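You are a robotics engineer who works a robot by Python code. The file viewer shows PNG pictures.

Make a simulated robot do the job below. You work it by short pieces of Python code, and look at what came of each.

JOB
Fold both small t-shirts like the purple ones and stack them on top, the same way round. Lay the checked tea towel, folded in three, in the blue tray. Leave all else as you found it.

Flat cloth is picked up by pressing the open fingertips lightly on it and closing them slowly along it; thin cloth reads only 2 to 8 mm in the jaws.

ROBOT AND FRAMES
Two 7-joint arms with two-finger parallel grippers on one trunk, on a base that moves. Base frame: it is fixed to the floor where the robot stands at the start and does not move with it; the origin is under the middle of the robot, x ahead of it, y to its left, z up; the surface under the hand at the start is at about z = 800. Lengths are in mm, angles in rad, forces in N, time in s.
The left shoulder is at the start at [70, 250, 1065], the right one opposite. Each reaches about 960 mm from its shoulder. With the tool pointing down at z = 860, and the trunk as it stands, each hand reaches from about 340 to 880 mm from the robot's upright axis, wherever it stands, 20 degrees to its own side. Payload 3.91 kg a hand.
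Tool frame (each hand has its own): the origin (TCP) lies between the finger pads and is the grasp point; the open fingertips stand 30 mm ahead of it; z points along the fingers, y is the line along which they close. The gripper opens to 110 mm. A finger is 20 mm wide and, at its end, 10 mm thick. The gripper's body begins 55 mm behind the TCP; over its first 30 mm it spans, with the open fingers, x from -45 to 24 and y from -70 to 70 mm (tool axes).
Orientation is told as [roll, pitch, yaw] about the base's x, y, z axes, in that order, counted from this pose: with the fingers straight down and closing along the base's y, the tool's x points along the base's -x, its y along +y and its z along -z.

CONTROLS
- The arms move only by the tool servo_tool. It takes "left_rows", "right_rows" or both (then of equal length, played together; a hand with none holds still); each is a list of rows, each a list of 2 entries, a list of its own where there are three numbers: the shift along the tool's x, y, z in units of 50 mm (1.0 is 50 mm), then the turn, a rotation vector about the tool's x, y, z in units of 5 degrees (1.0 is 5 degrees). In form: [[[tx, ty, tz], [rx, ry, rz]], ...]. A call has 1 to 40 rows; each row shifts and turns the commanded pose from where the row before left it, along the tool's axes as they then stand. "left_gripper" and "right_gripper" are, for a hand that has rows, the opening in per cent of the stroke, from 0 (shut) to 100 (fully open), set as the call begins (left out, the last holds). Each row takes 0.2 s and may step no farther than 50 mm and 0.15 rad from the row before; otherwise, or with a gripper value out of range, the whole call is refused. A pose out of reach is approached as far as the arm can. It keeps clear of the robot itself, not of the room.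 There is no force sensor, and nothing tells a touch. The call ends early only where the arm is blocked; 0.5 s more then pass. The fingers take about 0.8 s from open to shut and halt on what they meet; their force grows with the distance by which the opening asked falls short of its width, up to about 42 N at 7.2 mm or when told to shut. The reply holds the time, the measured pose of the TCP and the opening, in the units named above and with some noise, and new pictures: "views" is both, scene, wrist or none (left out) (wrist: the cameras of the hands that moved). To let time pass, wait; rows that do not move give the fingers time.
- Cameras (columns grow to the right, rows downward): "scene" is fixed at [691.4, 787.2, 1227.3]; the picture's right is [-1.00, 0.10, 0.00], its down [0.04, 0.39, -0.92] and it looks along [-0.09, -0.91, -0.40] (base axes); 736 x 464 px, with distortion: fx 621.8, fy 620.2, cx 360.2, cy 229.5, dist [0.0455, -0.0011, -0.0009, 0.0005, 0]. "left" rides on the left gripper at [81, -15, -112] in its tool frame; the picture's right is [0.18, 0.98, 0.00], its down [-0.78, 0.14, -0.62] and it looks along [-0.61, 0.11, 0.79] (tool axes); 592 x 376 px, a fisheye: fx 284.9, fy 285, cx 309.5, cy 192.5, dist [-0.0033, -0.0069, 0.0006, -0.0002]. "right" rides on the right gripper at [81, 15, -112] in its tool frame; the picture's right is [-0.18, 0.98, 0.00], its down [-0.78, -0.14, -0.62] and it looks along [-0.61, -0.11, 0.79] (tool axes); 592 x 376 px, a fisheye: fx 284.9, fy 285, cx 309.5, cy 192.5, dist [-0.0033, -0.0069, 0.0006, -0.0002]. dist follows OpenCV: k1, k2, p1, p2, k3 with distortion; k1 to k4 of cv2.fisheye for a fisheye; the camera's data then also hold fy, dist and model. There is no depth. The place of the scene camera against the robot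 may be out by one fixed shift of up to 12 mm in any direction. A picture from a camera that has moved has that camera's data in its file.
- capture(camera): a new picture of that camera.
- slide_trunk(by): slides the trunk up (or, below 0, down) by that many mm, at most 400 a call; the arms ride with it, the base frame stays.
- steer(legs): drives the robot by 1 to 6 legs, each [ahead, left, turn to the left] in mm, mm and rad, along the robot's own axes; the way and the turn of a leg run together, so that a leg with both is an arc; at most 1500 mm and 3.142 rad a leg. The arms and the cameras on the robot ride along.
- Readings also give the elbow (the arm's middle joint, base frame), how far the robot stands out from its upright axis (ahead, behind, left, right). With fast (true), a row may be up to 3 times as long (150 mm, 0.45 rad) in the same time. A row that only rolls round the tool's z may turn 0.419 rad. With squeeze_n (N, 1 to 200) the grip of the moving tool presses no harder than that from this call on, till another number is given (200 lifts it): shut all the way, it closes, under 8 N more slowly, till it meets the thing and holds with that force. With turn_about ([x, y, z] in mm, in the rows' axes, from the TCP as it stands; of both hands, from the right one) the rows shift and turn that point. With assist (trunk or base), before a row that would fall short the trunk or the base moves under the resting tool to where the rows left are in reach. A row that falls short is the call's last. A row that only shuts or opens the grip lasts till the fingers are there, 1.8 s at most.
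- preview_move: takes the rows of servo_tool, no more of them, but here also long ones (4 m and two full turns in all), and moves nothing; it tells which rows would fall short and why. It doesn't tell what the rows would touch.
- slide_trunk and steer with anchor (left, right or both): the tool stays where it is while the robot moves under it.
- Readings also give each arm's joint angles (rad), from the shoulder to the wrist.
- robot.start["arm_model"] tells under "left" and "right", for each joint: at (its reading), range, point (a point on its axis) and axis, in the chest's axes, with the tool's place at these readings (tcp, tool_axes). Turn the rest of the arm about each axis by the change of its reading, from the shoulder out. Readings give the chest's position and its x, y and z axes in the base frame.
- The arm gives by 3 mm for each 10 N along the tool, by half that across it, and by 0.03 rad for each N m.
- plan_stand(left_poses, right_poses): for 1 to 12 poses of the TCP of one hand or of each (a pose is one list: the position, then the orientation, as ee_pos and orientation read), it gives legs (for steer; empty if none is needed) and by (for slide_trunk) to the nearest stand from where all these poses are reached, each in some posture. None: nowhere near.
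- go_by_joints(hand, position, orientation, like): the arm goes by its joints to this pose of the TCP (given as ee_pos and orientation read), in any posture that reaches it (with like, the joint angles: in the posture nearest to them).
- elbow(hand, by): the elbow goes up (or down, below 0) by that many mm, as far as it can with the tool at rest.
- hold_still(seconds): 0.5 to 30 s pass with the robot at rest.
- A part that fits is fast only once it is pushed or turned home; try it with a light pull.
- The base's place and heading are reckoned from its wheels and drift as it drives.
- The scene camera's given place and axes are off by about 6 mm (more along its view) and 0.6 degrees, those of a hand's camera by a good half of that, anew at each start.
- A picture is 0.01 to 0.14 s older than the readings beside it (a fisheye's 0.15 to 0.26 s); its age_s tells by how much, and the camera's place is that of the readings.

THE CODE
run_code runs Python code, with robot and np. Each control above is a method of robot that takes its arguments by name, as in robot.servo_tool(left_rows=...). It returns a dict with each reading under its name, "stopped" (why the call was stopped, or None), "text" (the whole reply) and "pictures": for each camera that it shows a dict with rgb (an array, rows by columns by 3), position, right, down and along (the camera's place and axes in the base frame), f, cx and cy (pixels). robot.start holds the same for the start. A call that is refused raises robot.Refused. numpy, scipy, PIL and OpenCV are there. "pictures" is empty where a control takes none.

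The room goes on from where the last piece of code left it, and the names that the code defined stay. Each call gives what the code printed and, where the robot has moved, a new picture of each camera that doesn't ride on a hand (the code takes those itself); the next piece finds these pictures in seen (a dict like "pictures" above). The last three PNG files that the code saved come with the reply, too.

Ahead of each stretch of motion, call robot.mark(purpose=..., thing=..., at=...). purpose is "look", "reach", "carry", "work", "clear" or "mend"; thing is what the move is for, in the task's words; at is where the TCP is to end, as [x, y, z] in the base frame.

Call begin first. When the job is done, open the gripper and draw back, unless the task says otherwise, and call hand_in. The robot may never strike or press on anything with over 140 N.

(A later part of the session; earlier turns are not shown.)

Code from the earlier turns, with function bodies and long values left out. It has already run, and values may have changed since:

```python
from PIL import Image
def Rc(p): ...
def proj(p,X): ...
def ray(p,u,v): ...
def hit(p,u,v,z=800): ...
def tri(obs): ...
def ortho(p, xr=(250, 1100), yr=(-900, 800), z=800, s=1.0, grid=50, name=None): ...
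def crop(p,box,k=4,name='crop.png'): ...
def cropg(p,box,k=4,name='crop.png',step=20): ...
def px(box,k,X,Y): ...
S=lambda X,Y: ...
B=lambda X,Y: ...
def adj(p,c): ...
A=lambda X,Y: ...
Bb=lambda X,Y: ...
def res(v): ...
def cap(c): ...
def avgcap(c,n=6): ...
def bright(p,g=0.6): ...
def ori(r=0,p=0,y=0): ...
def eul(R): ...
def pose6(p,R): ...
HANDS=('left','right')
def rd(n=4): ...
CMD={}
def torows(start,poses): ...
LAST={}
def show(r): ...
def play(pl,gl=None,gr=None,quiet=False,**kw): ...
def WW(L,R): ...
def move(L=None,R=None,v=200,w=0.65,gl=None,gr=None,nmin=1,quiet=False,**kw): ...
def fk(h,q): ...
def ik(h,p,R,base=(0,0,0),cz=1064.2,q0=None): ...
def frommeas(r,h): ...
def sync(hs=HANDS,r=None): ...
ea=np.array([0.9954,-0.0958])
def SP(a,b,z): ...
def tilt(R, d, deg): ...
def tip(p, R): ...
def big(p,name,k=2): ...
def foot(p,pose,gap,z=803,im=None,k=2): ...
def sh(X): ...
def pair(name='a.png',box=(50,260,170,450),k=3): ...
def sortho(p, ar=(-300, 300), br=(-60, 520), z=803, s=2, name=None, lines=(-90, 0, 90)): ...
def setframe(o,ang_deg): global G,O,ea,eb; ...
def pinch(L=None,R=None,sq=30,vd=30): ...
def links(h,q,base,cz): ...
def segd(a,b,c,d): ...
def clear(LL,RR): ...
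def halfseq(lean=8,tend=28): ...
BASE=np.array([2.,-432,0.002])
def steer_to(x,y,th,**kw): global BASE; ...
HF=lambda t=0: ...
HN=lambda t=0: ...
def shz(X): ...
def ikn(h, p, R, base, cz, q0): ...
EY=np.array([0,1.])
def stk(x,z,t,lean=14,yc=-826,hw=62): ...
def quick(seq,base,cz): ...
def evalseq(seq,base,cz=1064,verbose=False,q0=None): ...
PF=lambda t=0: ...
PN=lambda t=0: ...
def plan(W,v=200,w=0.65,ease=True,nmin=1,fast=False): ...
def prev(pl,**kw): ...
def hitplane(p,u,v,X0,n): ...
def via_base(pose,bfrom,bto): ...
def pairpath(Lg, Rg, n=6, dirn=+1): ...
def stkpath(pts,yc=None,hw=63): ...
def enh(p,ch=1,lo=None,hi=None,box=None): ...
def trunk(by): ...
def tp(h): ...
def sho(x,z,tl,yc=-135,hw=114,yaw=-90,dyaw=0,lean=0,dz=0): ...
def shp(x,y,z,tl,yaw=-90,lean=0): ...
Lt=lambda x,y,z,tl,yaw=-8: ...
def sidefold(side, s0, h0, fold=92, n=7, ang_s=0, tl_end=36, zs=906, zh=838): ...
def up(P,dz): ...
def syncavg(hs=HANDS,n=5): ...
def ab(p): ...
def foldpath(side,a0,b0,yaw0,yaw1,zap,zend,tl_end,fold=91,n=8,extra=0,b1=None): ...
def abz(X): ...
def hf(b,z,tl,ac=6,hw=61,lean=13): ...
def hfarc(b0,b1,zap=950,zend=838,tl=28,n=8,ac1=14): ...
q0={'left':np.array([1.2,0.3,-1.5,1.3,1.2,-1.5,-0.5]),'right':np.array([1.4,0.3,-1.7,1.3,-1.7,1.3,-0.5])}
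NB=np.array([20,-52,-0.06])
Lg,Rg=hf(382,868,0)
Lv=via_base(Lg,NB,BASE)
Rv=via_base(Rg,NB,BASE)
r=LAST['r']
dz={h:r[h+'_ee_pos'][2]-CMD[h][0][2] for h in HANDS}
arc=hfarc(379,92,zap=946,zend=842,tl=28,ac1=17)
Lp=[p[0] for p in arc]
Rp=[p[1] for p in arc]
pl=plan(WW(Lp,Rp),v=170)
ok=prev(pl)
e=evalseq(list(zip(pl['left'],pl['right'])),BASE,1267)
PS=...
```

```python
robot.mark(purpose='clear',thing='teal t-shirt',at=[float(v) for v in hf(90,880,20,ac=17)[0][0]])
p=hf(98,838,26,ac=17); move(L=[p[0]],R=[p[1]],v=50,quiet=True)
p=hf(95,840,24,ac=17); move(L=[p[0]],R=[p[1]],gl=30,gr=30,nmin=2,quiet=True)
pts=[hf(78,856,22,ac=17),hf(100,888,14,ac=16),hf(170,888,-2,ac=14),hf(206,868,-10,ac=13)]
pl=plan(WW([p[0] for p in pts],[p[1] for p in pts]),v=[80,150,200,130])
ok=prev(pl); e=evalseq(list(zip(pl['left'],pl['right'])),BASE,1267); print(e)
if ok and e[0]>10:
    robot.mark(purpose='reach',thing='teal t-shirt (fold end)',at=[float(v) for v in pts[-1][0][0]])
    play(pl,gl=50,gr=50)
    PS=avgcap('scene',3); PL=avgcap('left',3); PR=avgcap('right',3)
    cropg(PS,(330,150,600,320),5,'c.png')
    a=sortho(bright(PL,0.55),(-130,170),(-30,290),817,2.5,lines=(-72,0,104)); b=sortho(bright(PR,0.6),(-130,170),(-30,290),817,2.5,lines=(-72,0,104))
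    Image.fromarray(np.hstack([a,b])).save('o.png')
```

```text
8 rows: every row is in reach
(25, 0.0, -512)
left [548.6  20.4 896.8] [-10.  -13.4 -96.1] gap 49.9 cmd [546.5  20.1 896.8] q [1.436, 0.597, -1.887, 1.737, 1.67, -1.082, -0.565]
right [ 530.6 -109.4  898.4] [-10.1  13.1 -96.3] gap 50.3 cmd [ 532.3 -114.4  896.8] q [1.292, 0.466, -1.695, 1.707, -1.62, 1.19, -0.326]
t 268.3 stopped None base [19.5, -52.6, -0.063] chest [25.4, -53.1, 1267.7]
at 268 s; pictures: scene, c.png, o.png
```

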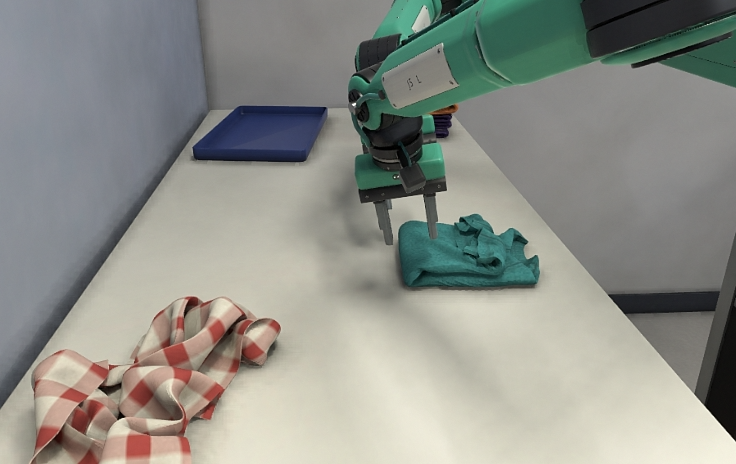

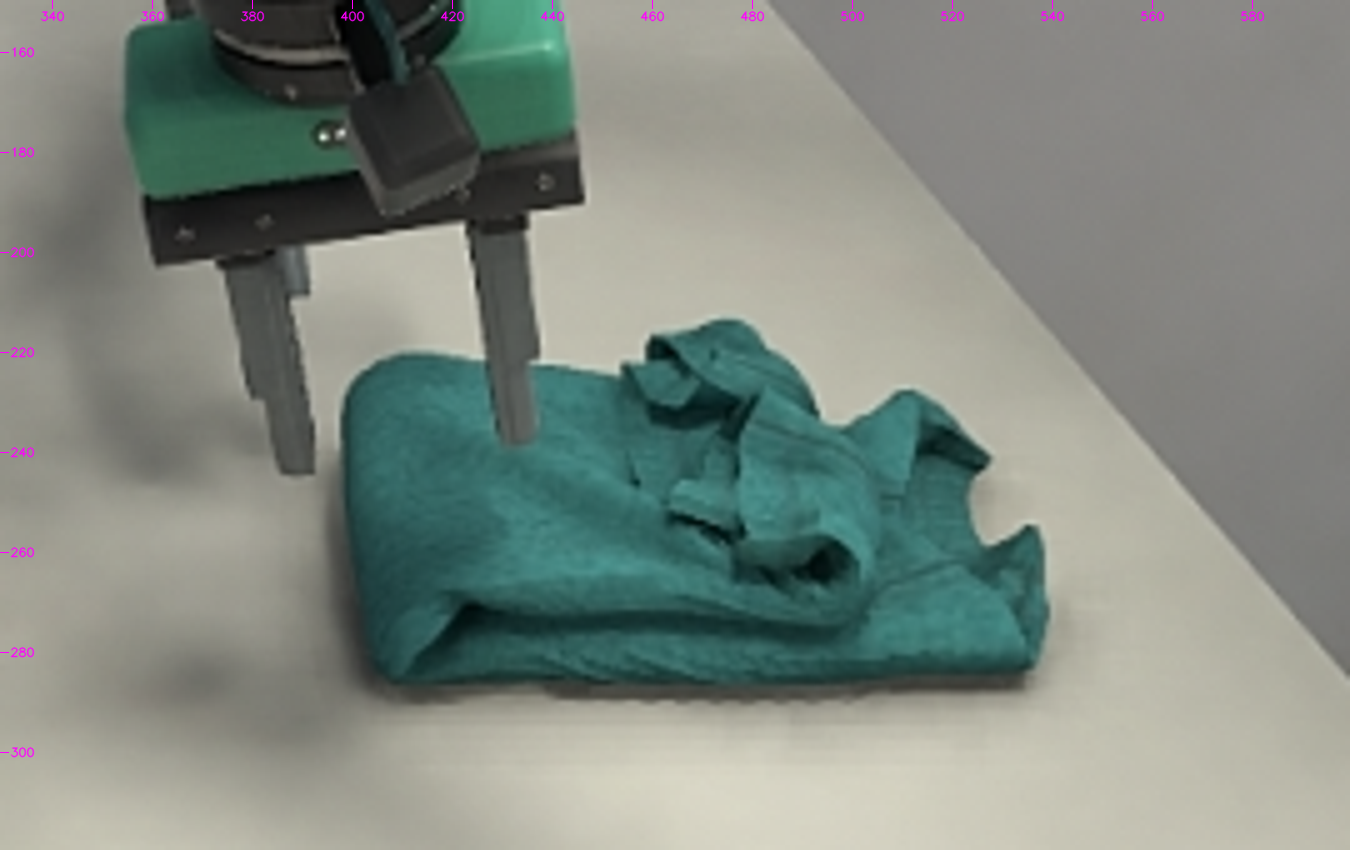

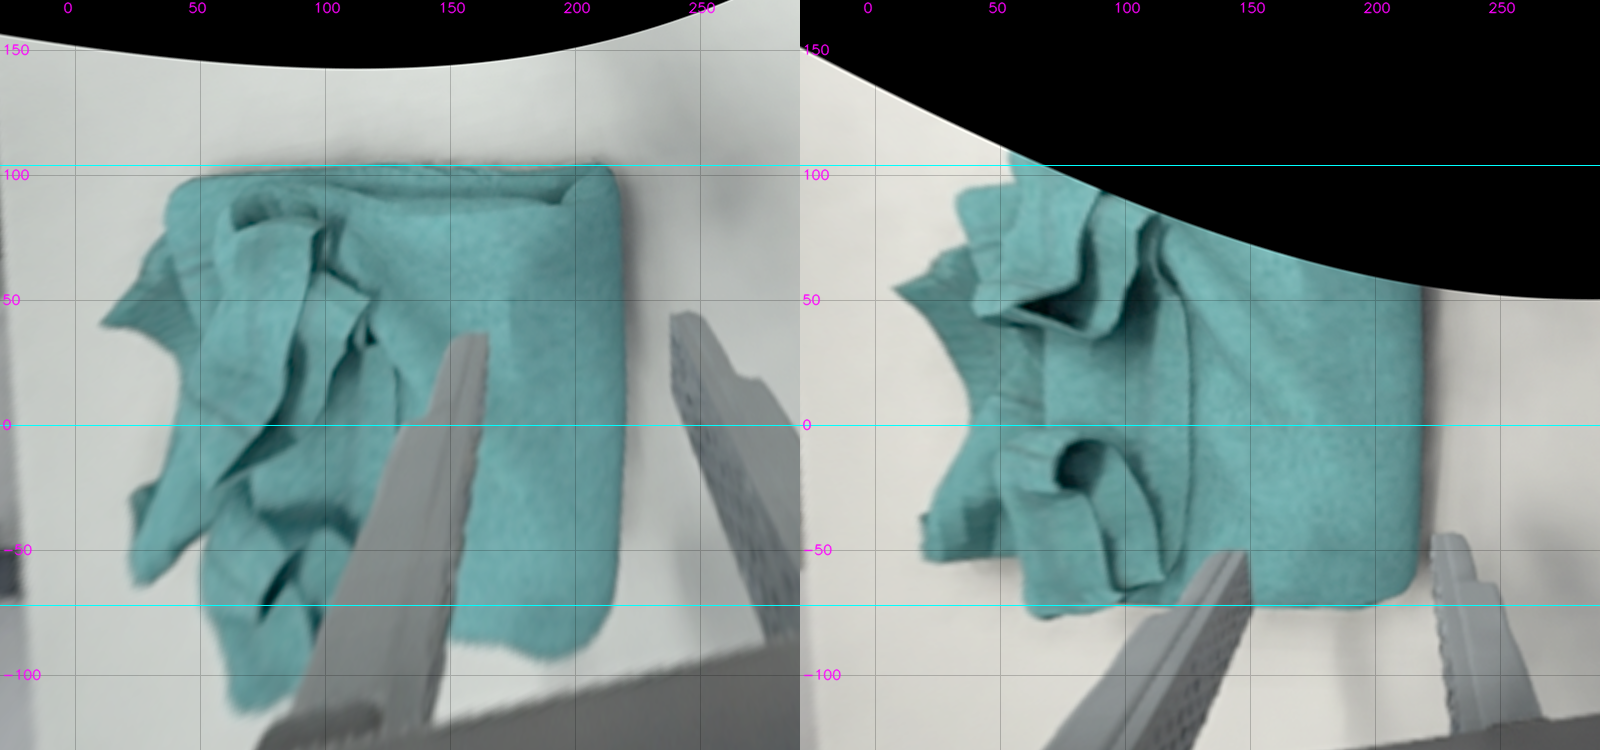

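```python
p=hf(199,828,-10,ac=14,hw=62)
robot.mark(purpose='reach',thing='teal t-shirt (fold end)',at=[float(v) for v in hf(197,808.5,-10,ac=14)[0][0]])
move(L=[p[0]],R=[p[1]],v=100)
r=LAST['r']; dz={h:r[h+'_ee_pos'][2]-CMD[h][0][2] for h in HANDS}; print(dz)
MK=dict(purpose='carry',thing='teal t-shirt',at=[345,-810,910])
pinch(L=hf(197.5,808.8-0.6*dz['left'],-10,ac=14,hw=62)[0],R=hf(197.5,808.8-0.6*dz['right'],-10,ac=14,hw=62)[1],sq=40,vd=35)
PS=avgcap('scene',3); PL=avgcap('left',3); PR=avgcap('right',3)
cropg(PS,(330,150,600,320),5,'c.png'); pair('p.png')
```

```text
left [538.9  23.1 856.6] [ -9.9 -13.3 -96.1] gap 49.9 cmd [539.7  22.8 856.8] q [1.384, 0.586, -1.925, 1.712, 1.625, -1.021, -0.569]
right [ 524.9 -112.7  858.1] [-10.   13.  -96.3] gap 50.3 cmd [ 525.4 -113.7  856.8] q [1.234, 0.454, -1.723, 1.669, -1.67, 1.143, -0.344]
t 269.4 stopped None base [19.6, -52.6, -0.063] chest [25.4, -52.5, 1267.0]
{'left': np.float64(-0.1870158231051846), 'right': np.float64(1.3129841768948154)}
touch z [(836.8, np.float64(837.7)), (837.7, np.float64(836.8))]
left [537.9  23.4 839.3] [-10.1 -13.1 -96. ] gap 8.1 cmd [538.2  23.  837.7] q [1.354, 0.576, -1.929, 1.688, 1.606, -1.009, -0.576]
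right [ 524.  -112.6  838.2] [ -9.9  13.2 -96.1] gap 7.9 cmd [ 523.9 -113.5  836.8] q [1.206, 0.449, -1.733, 1.646, -1.693, 1.117, -0.356]
t 272.0 stopped None base [19.5, -52.6, -0.063] chest [23.9, -52.0, 1268.2]
at 272 s; pictures: scene, c.png, p.png
```

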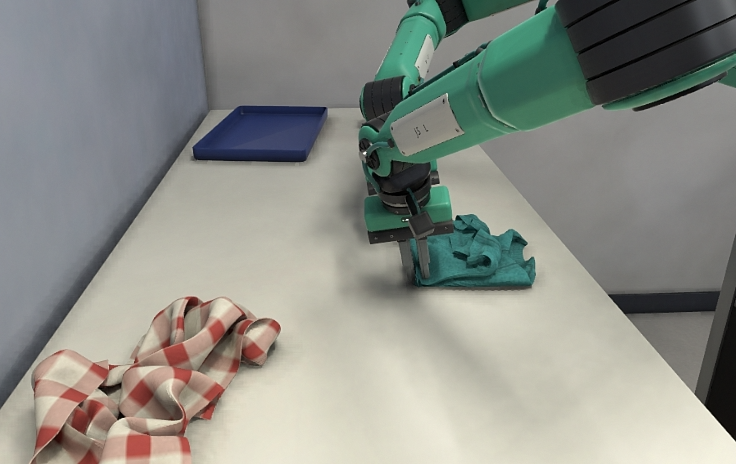

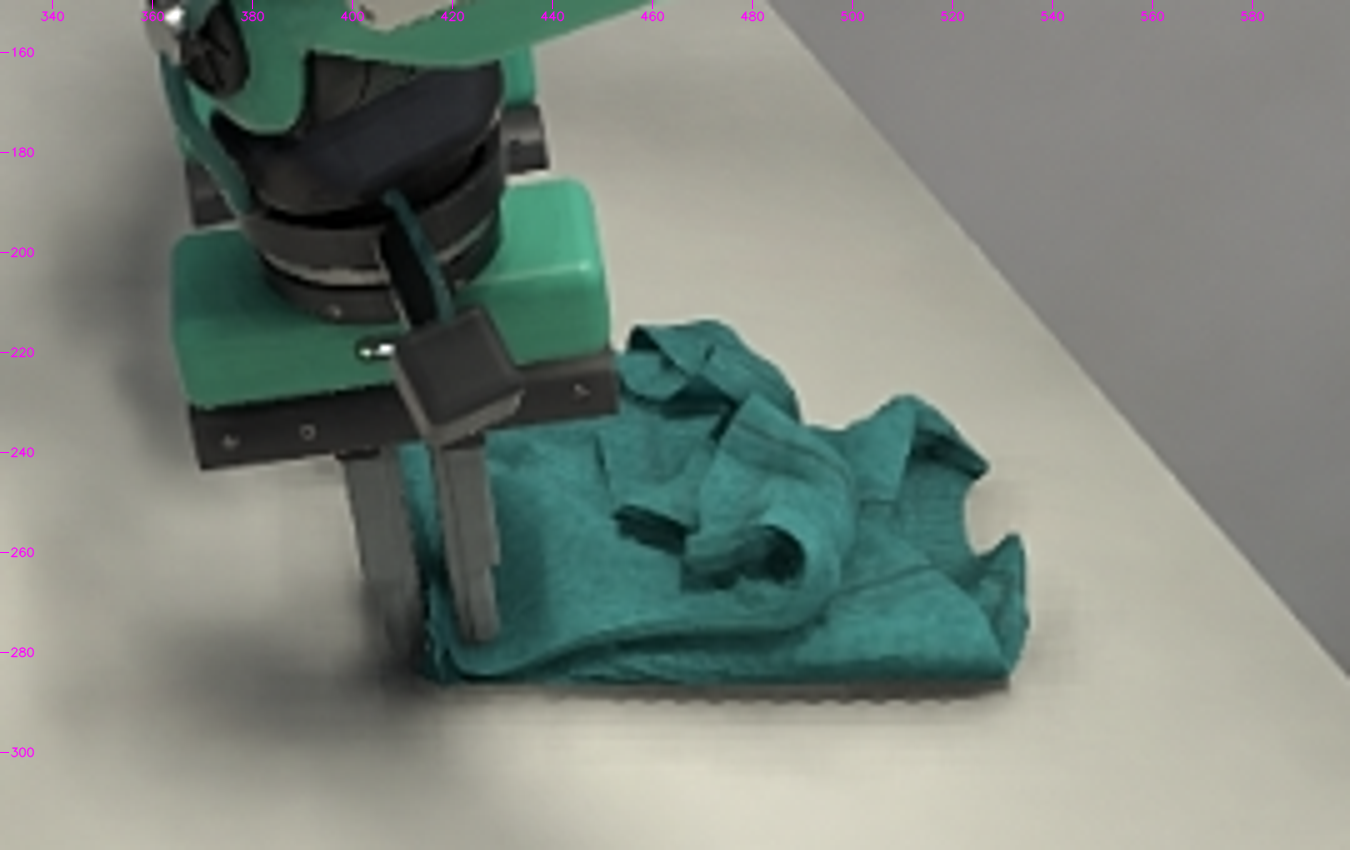

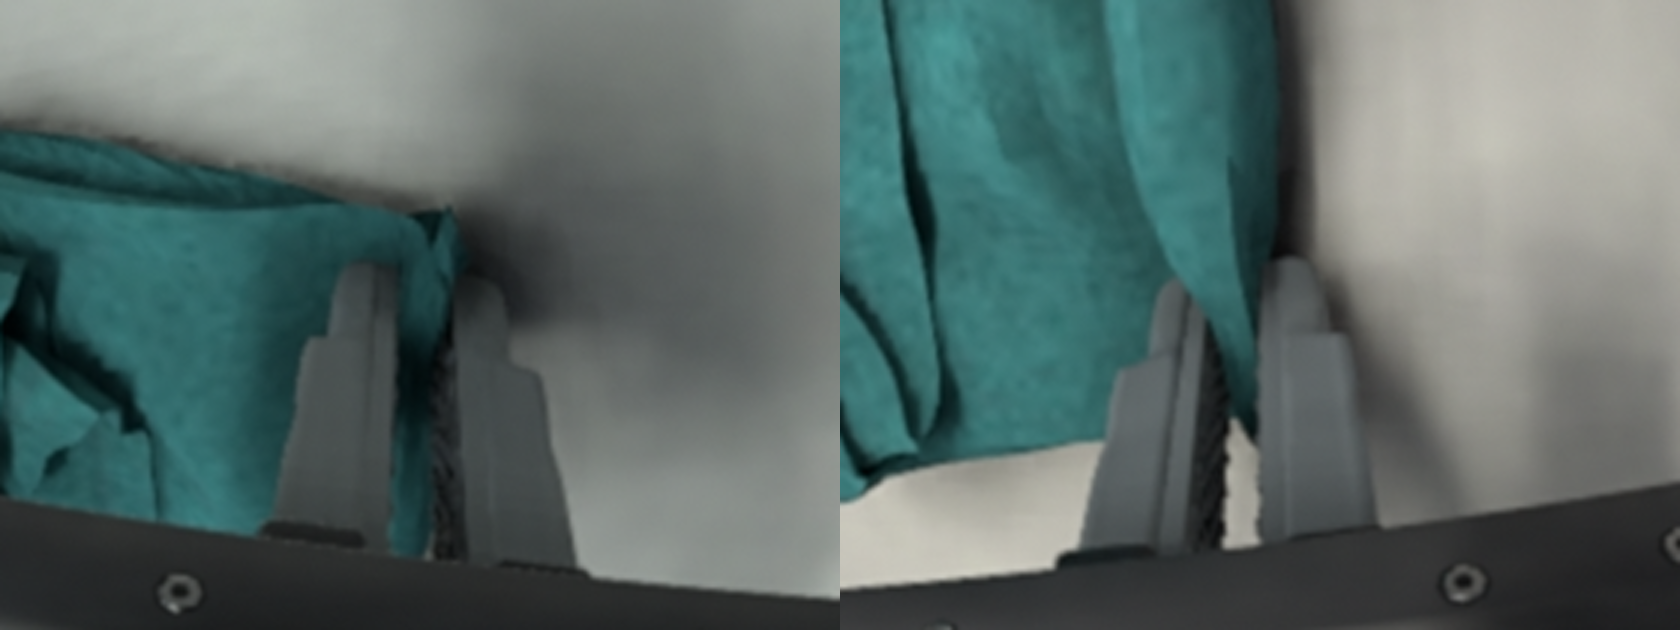

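```python
TB=np.array([10,-325,-0.82])
lay=[(565,1092,22),(556,1070,25),(513,1061,28),(460,1038,31),(406,992,35),(366,945,38),(345,906,41)]
Ls,Rs=stkpath(lay,yc=-815,hw=62)
Lv,Rv=via_base(Ls[0],TB,BASE),via_base(Rs[0],TB,BASE); print(Lv[0],Rv[0])
lift=[hf(190,850,-10,ac=14,hw=62),hf(160,910,-7,ac=14,hw=62),hf(115,965,-3,ac=14,hw=62),hf(85,1015,0,ac=14,hw=62)]
print(evalseq(lift,BASE,1267))
print(evalseq(list(zip(Ls,Rs)),TB,1267,q0=q0,verbose=True))
pl=plan(WW([p[0] for p in lift],[p[1] for p in lift]),v=[100,160,170,130])
if prev(pl):
    robot.mark(purpose='carry',thing='teal t-shirt',at=[345,-810,925])
    play(pl)
    PS=avgcap('scene',2); PL=cap('left'); PR=cap('right')
    cropg(PS,(330,60,600,320),4,'c.png'); Image.fromarray(np.vstack([PL['rgb'],PR['rgb']])).resize((888,1128),Image.BICUBIC).save('l.png')
```

```text
[ 704.21956686   15.23606536 1118.98927595] [ 799.38748663  -85.40964585 1118.98927595]
(28, 0.0, -517)
[ 554. -746. 1119.] [ 1.44  0.48 -1.34  1.67  1.03 -1.66  0.3 ] [ 554. -884. 1119.] [ 1.61  0.15 -1.6   0.86 -1.22  1.24 -1.78] clear 35 err 0.0 elbow [ 120. -869. 1285.]
[ 544. -746. 1096.] [ 1.48  0.48 -1.47  1.7   1.01 -1.6   0.38] [ 544. -884. 1096.] [ 1.6   0.22 -1.65  0.97 -1.2   1.13 -1.77] clear 35 err 0.0 elbow [  98. -884. 1278.]
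[ 499. -746. 1087.] [ 1.58  0.42 -1.63  1.77  1.03 -1.58  0.55] [ 499. -884. 1087.] [ 1.58  0.37 -1.65  1.21 -1.25  1.03 -1.7 ] clear 35 err 0.0 elbow [  43. -915. 1272.]
[ 445. -746. 1063.] [ 1.53  0.33 -1.65  1.82  0.95 -1.67  0.67] [ 445. -884. 1063.] [ 1.54  0.54 -1.65  1.43 -1.32  0.94 -1.66] clear 35 err 0.0 elbow [ -19. -937. 1256.]
[ 389. -746. 1016.] [ 1.42  0.21 -1.68  1.83  0.81 -1.77  0.78] [ 389. -884. 1016.] [ 1.44  0.69 -1.65  1.6  -1.41  0.8  -1.67] clear 35 err 0.0 elbow [ -82. -947. 1226.]
[ 348. -746.  968.] [ 1.29  0.11 -1.71  1.79  0.67 -1.84  0.82] [ 348. -884.  968.] [ 1.34  0.79 -1.65  1.68 -1.47  0.69 -1.72] clear 35 err 0.0 elbow [-126. -945. 1198.]
[ 326. -746.  928.] [ 1.12  0.06 -1.67  1.73  0.46 -1.92  0.75] [ 326. -884.  928.] [ 1.24  0.84 -1.65  1.69 -1.48  0.58 -1.8 ] clear 35 err 0.0 elbow [-149. -940. 1176.]
(35, 0.0, -947)
10 rows: every row is in reach
left [ 420.7   36.8 1044.5] [  0.  -13.2 -96.2] gap 8.0 cmd [ 421.2   35.4 1044.2] q [1.712, 0.782, -1.848, 2.342, 1.532, -1.145, -0.07]
right [ 405.   -99.9 1042.9] [  0.3  13.2 -96.2] gap 7.4 cmd [ 406.8 -101.3 1044.2] q [1.497, 0.529, -1.618, 2.267, -1.73, 1.325, 0.223]
t 277.1 stopped None base [19.5, -52.6, -0.063] chest [24.1, -52.8, 1268.5]
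at 277 s; pictures: scene, c.png, l.png
```

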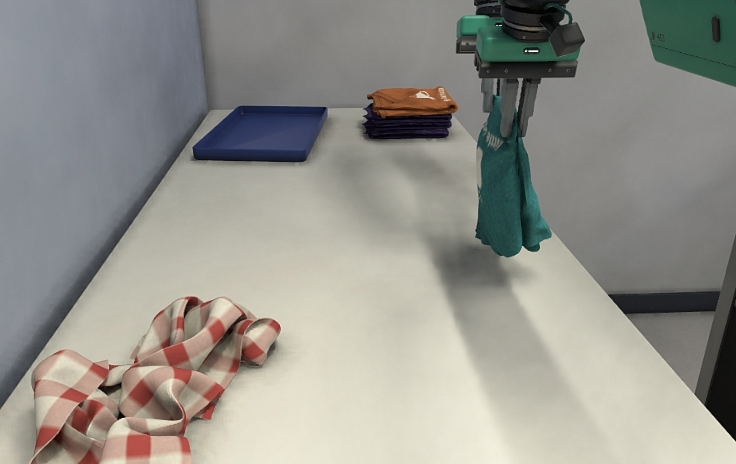

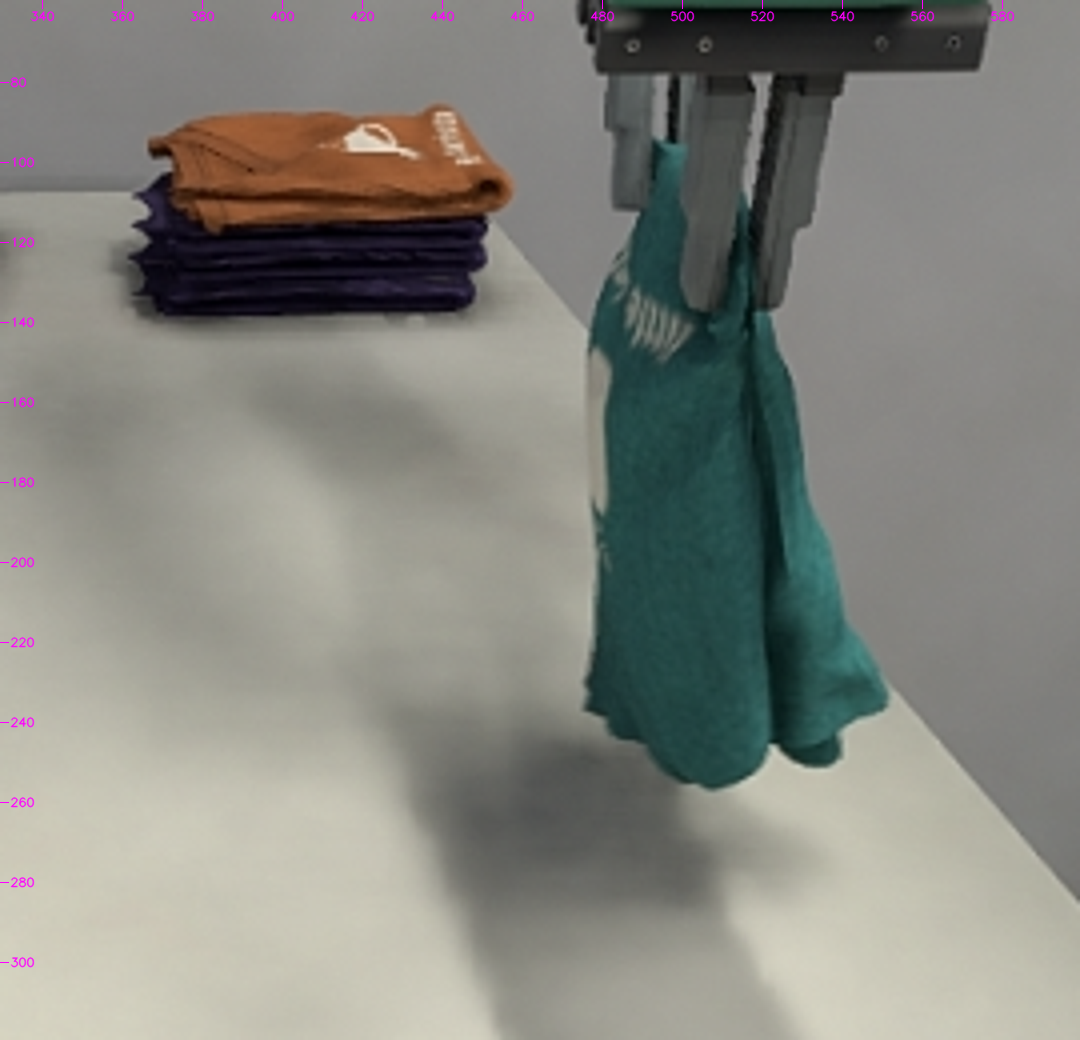

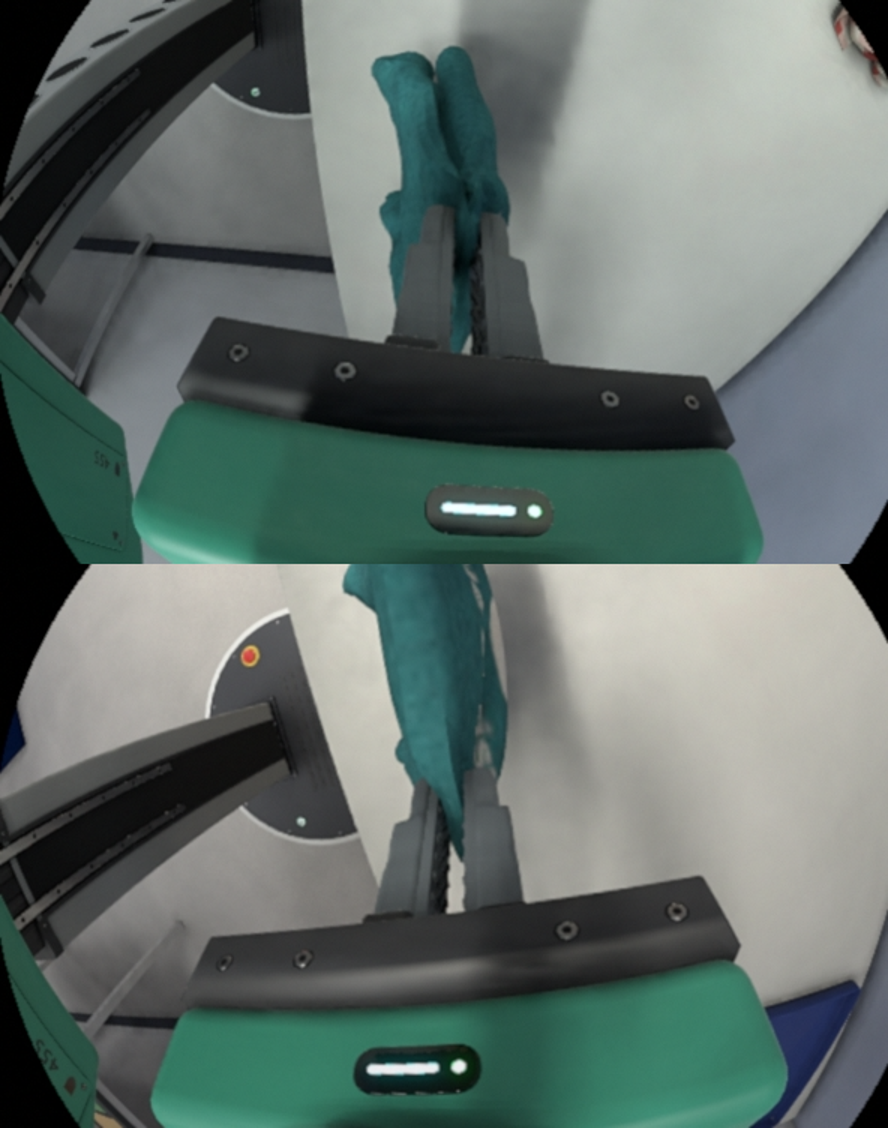

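```python
for uv,a in (((507,256),92),((533,251),88),((550,237),85),((478,237),50),((493,95),-50)):
    print(uv,abz(hitplane(PS,uv[0],uv[1],SP(a,0,800),np.r_[ea,0])))
Lp,Rp=pairpath(Lv,Rv,n=5)
pl=plan(WW(Lp,Rp),v=190,w=0.5)
ok=prev(pl); e=evalseq(list(zip(pl['left'],pl['right'])),BASE,1267); print(e)
if ok and e[0]>10:
    robot.mark(purpose='carry',thing='teal t-shirt',at=[345,-810,925])
    play(pl,quiet=True)
    steer_to(*TB)
    PS=avgcap('scene',2); PL=cap('left'); PR=cap('right')
    cropg(PS,(290,10,500,170),6,'c.png'); big(PL,'l.png',2); big(PR,'r.png',2)
```

```text
(507, 256) [ 92.  78. 846.]
(533, 251) [ 88.  42. 852.]
(550, 237) [ 85.  21. 872.]
(478, 237) [ 50. 112. 855.]
(493, 95) [ -50.   88. 1038.]
12 rows: every row is in reach
(30, 0.0, -514)
left [ 554.7 -738.7 1118.6] [ 22.5 -13.1 -94.5] gap 7.6 cmd [ 554.7 -738.7 1118.6] q [1.812, 0.48, -1.827, 1.681, 1.309, -1.34, 0.45]
right [ 557.8 -876.7 1118.2] [ 22.6  12.7 -83.9] gap 7.3 cmd [ 557.8 -876.7 1118.2] q [1.541, 0.154, -1.407, 0.881, -1.414, 1.321, -1.74]
t 284.2 stopped None base [3.8, -330.1, -0.806] chest [9.3, -332.4, 1268.1]
at 284 s; pictures: scene, c.png, l.png, r.png
```

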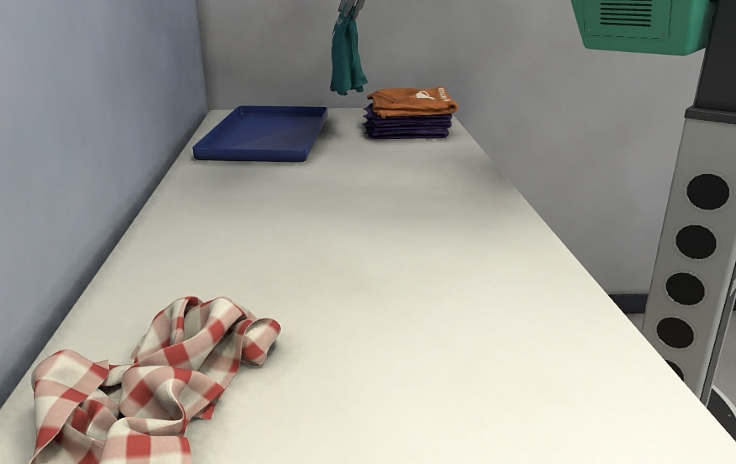

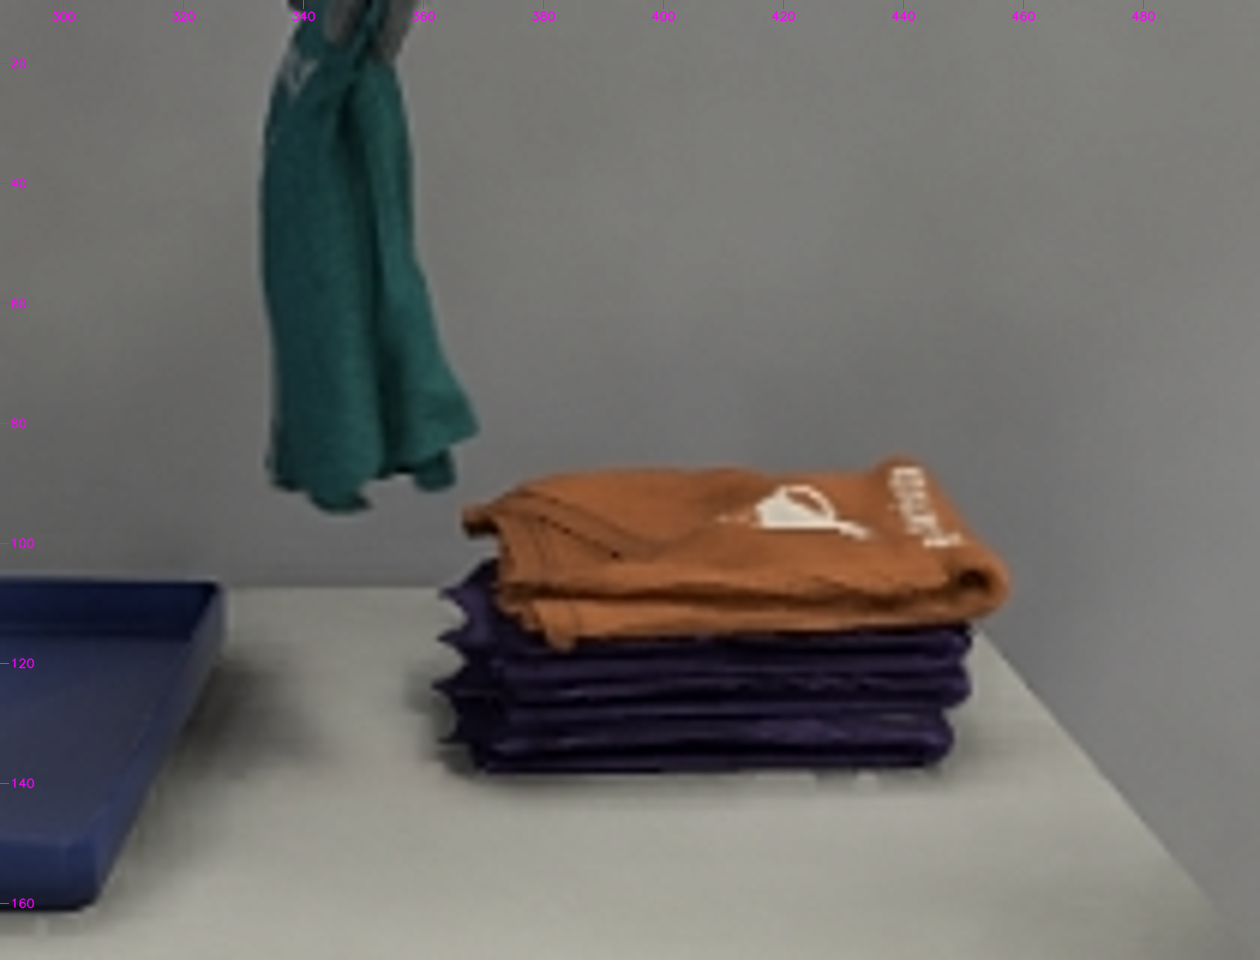

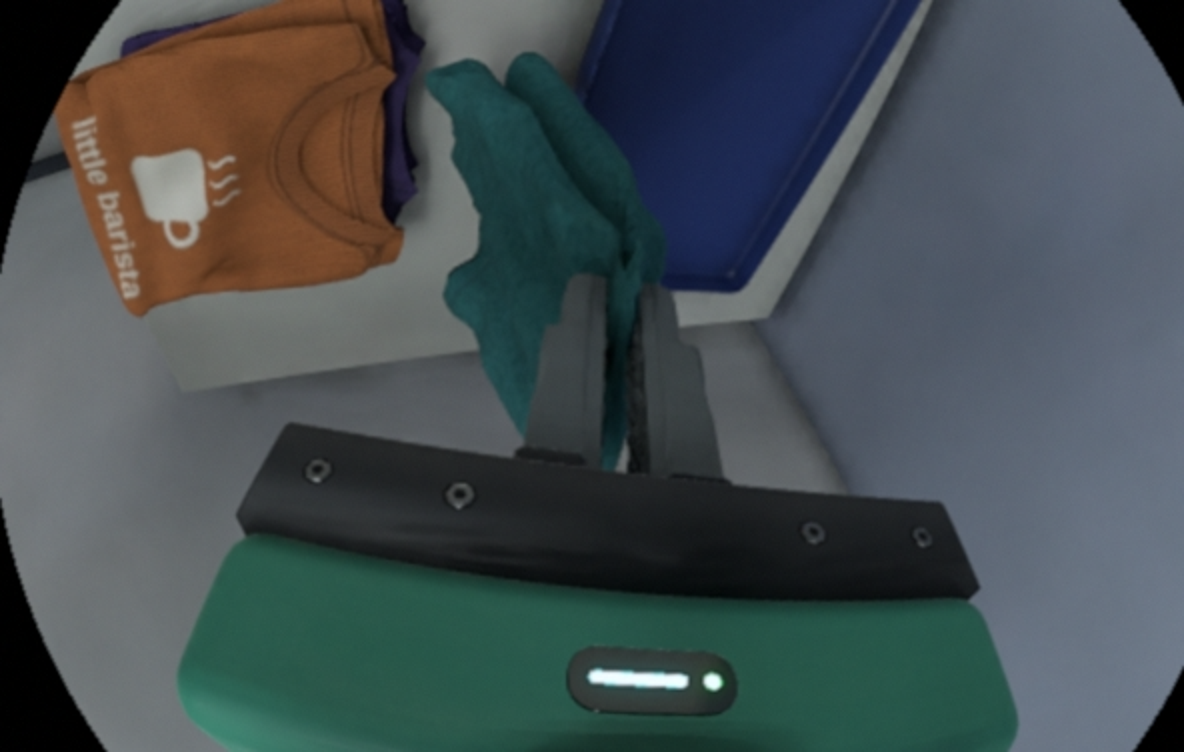

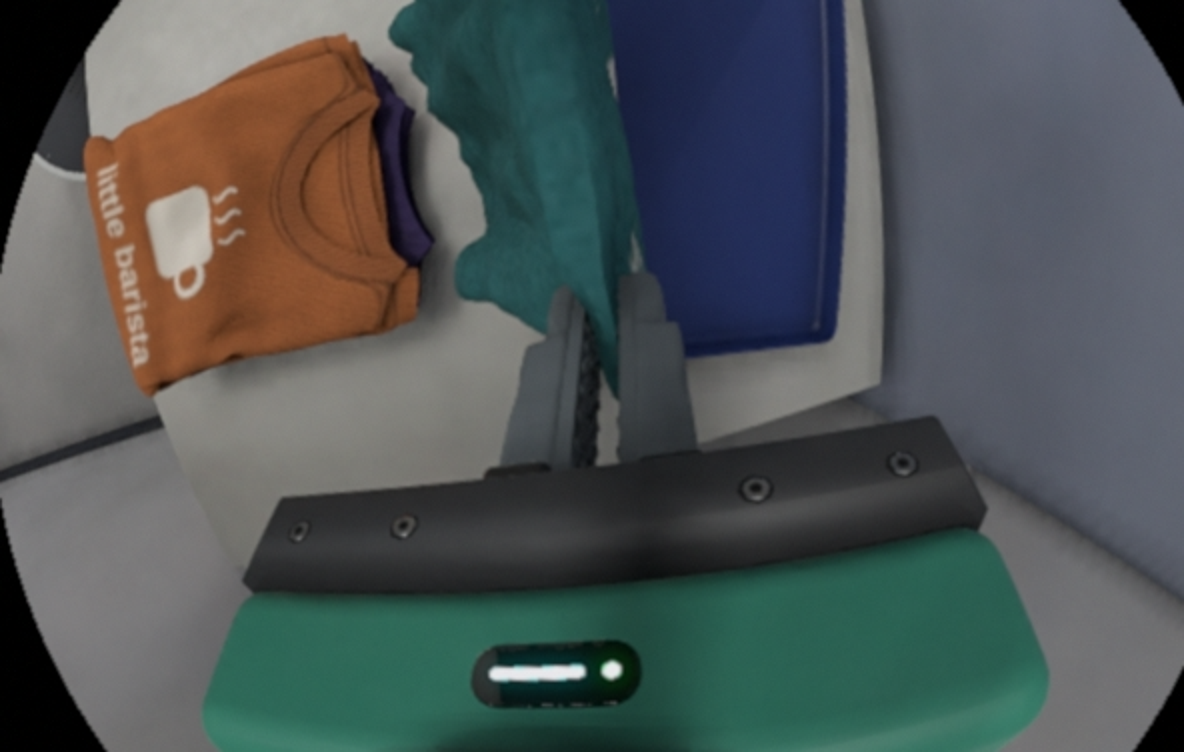

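```python
PS=avgcap('scene',4); PL=avgcap('left',4); PR=avgcap('right',4)
a=ortho(bright(PL,0.6),(250,620),(-960,-660),872,2.6); b=ortho(bright(PR,0.6),(250,620),(-960,-660),872,2.6)
Image.fromarray(np.hstack([a,b])).save('o.png')
for nm,l,r_ in (('cup c',(85,93),(90,113)),('collar in',(150,77),(152,96)),('tipL',(197,38),(188,50)),('tipR',(200,116),(208,134)),('foldR',(68,157),(75,196)),('foldL',(33,45),(46,70)),('purpleR',(208,95),(216,121))):
    X,e=tri([(PL,*l),(PR,*r_)]); print(nm,X.round(),np.round(e,1))
for nm,uv,y in (('collar side bottom',(346,94),-725),('hem bottom',(362,91),-730),('hem flare',(369,81),-730),('far side',(333,50),-800)):
    print(nm,hitplane(PS,*uv,np.array([0,y,0.]),np.array([0,1.,0])).round())
print(tp('left'),tp('right'), proj(PS,tp('left')))
cropg(PS,(290,0,500,160),6,'c.png')
```

```text
cup c [ 366. -797.  894.] [0.1 0.1]
collar in [ 448. -803.  876.] [0.1 0.1]
tipL [ 506. -759.  878.] [1.6 1.6]
tipR [ 507. -869.  882.] [0.2 0.2]
foldR [ 303. -891.  892.] [0.5 0.5]
foldL [ 313. -718.  893.] [1.8 1.8]
purpleR [ 521. -859.  848.] [0.1 0.1]
collar side bottom [ 582. -725.  915.]
hem bottom [ 542. -730.  920.]
hem flare [ 525. -730.  944.]
far side [ 607. -800. 1008.]
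[ 565.62724308 -745.88062797 1091.59937148] [ 568.63147635 -869.43426537 1091.18355648] [351.17924113  16.19415999]
at 286 s; pictures: o.png, c.png
```

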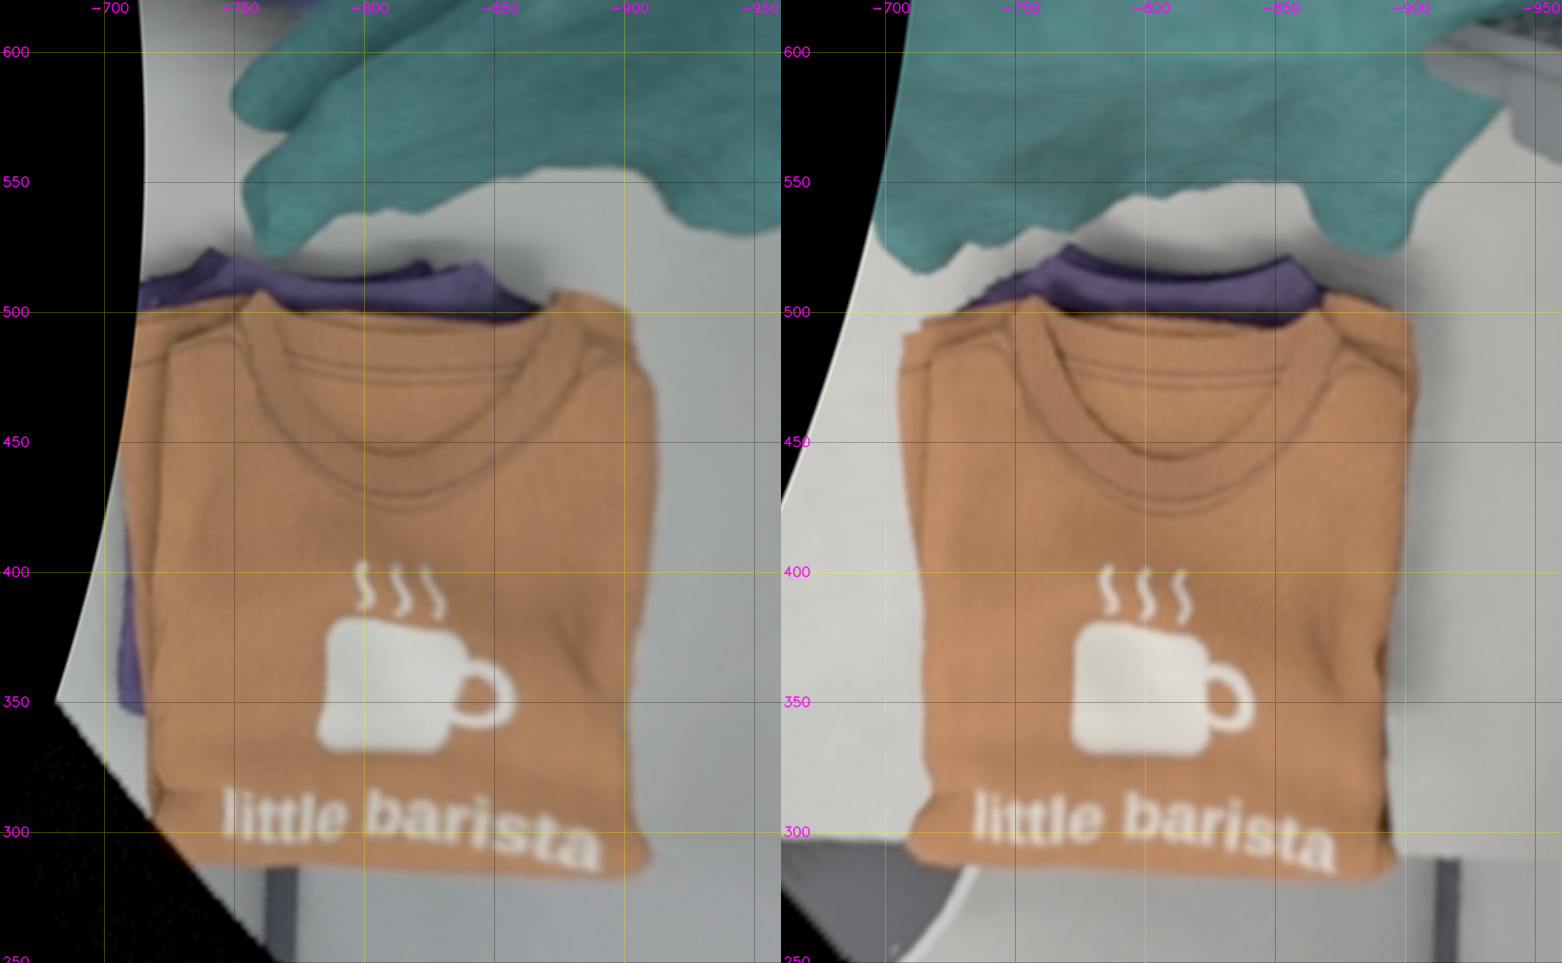

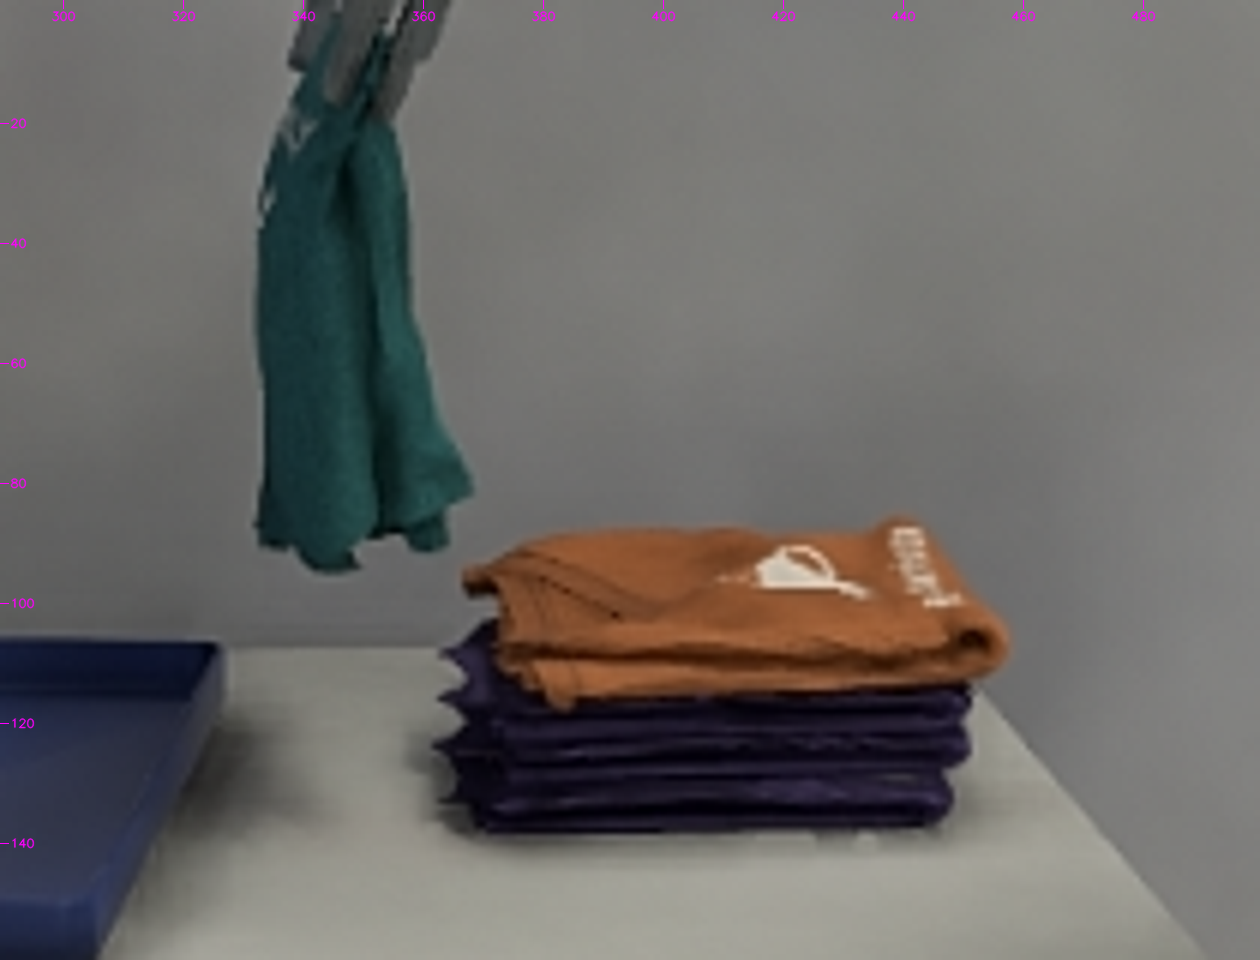

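```python
lay=[(558,1056,25),(514,1043,28),(463,1024,31),(411,986,35),(372,946,38),(351,916,41)]
Ls,Rs=stkpath(lay,yc=-807,hw=62)
Ls=[(p+[2,0,0],R_) for p,R_ in Ls]; Rs=[(p-[2,0,0],R_) for p,R_ in Rs]
pl=plan(WW(Ls,Rs),v=[70,100,110,110,100,70])
ok=prev(pl); e=evalseq(list(zip(pl['left'],pl['right'])),BASE,1267); print(e)
if ok and e[0]>10 and e[2]>-1010:
    robot.mark(purpose='carry',thing='teal t-shirt',at=[float(v) for v in Ls[-1][0]])
    play(pl)
    PS=avgcap('scene',4); PL=avgcap('left',4); PR=avgcap('right',4)
    cropg(PS,(330,30,500,150),8,'c.png')
    a=ortho(bright(PL,0.6),(250,580),(-960,-660),900,2.6); b=ortho(bright(PR,0.6),(250,580),(-960,-660),900,2.6)
    Image.fromarray(np.hstack([a,b])).save('o.png'); Image.fromarray(np.vstack([bright(PL)['rgb'],bright(PR)['rgb']])).resize((888,1128),Image.BICUBIC).save('l.png')
```

```text
18 rows: every row is in reach
(34, 0.0, -953)
left [ 330.9 -737.1  939.5] [ 41.6 -10.7 -99.2] gap 7.6 cmd [ 333.9 -737.7  938. ] q [1.564, -0.038, -2.07, 1.773, 0.909, -1.62, 1.112]
right [ 328.2 -877.   940.5] [ 41.5  10.5 -80.9] gap 7.3 cmd [ 329.9 -876.3  938. ] q [1.107, 0.848, -1.428, 1.733, -1.623, 0.71, -1.723]
t 290.3 stopped None base [3.8, -330.0, -0.806] chest [6.4, -332.2, 1266.9]
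at 291 s; pictures: scene, c.png, o.png, l.png
```

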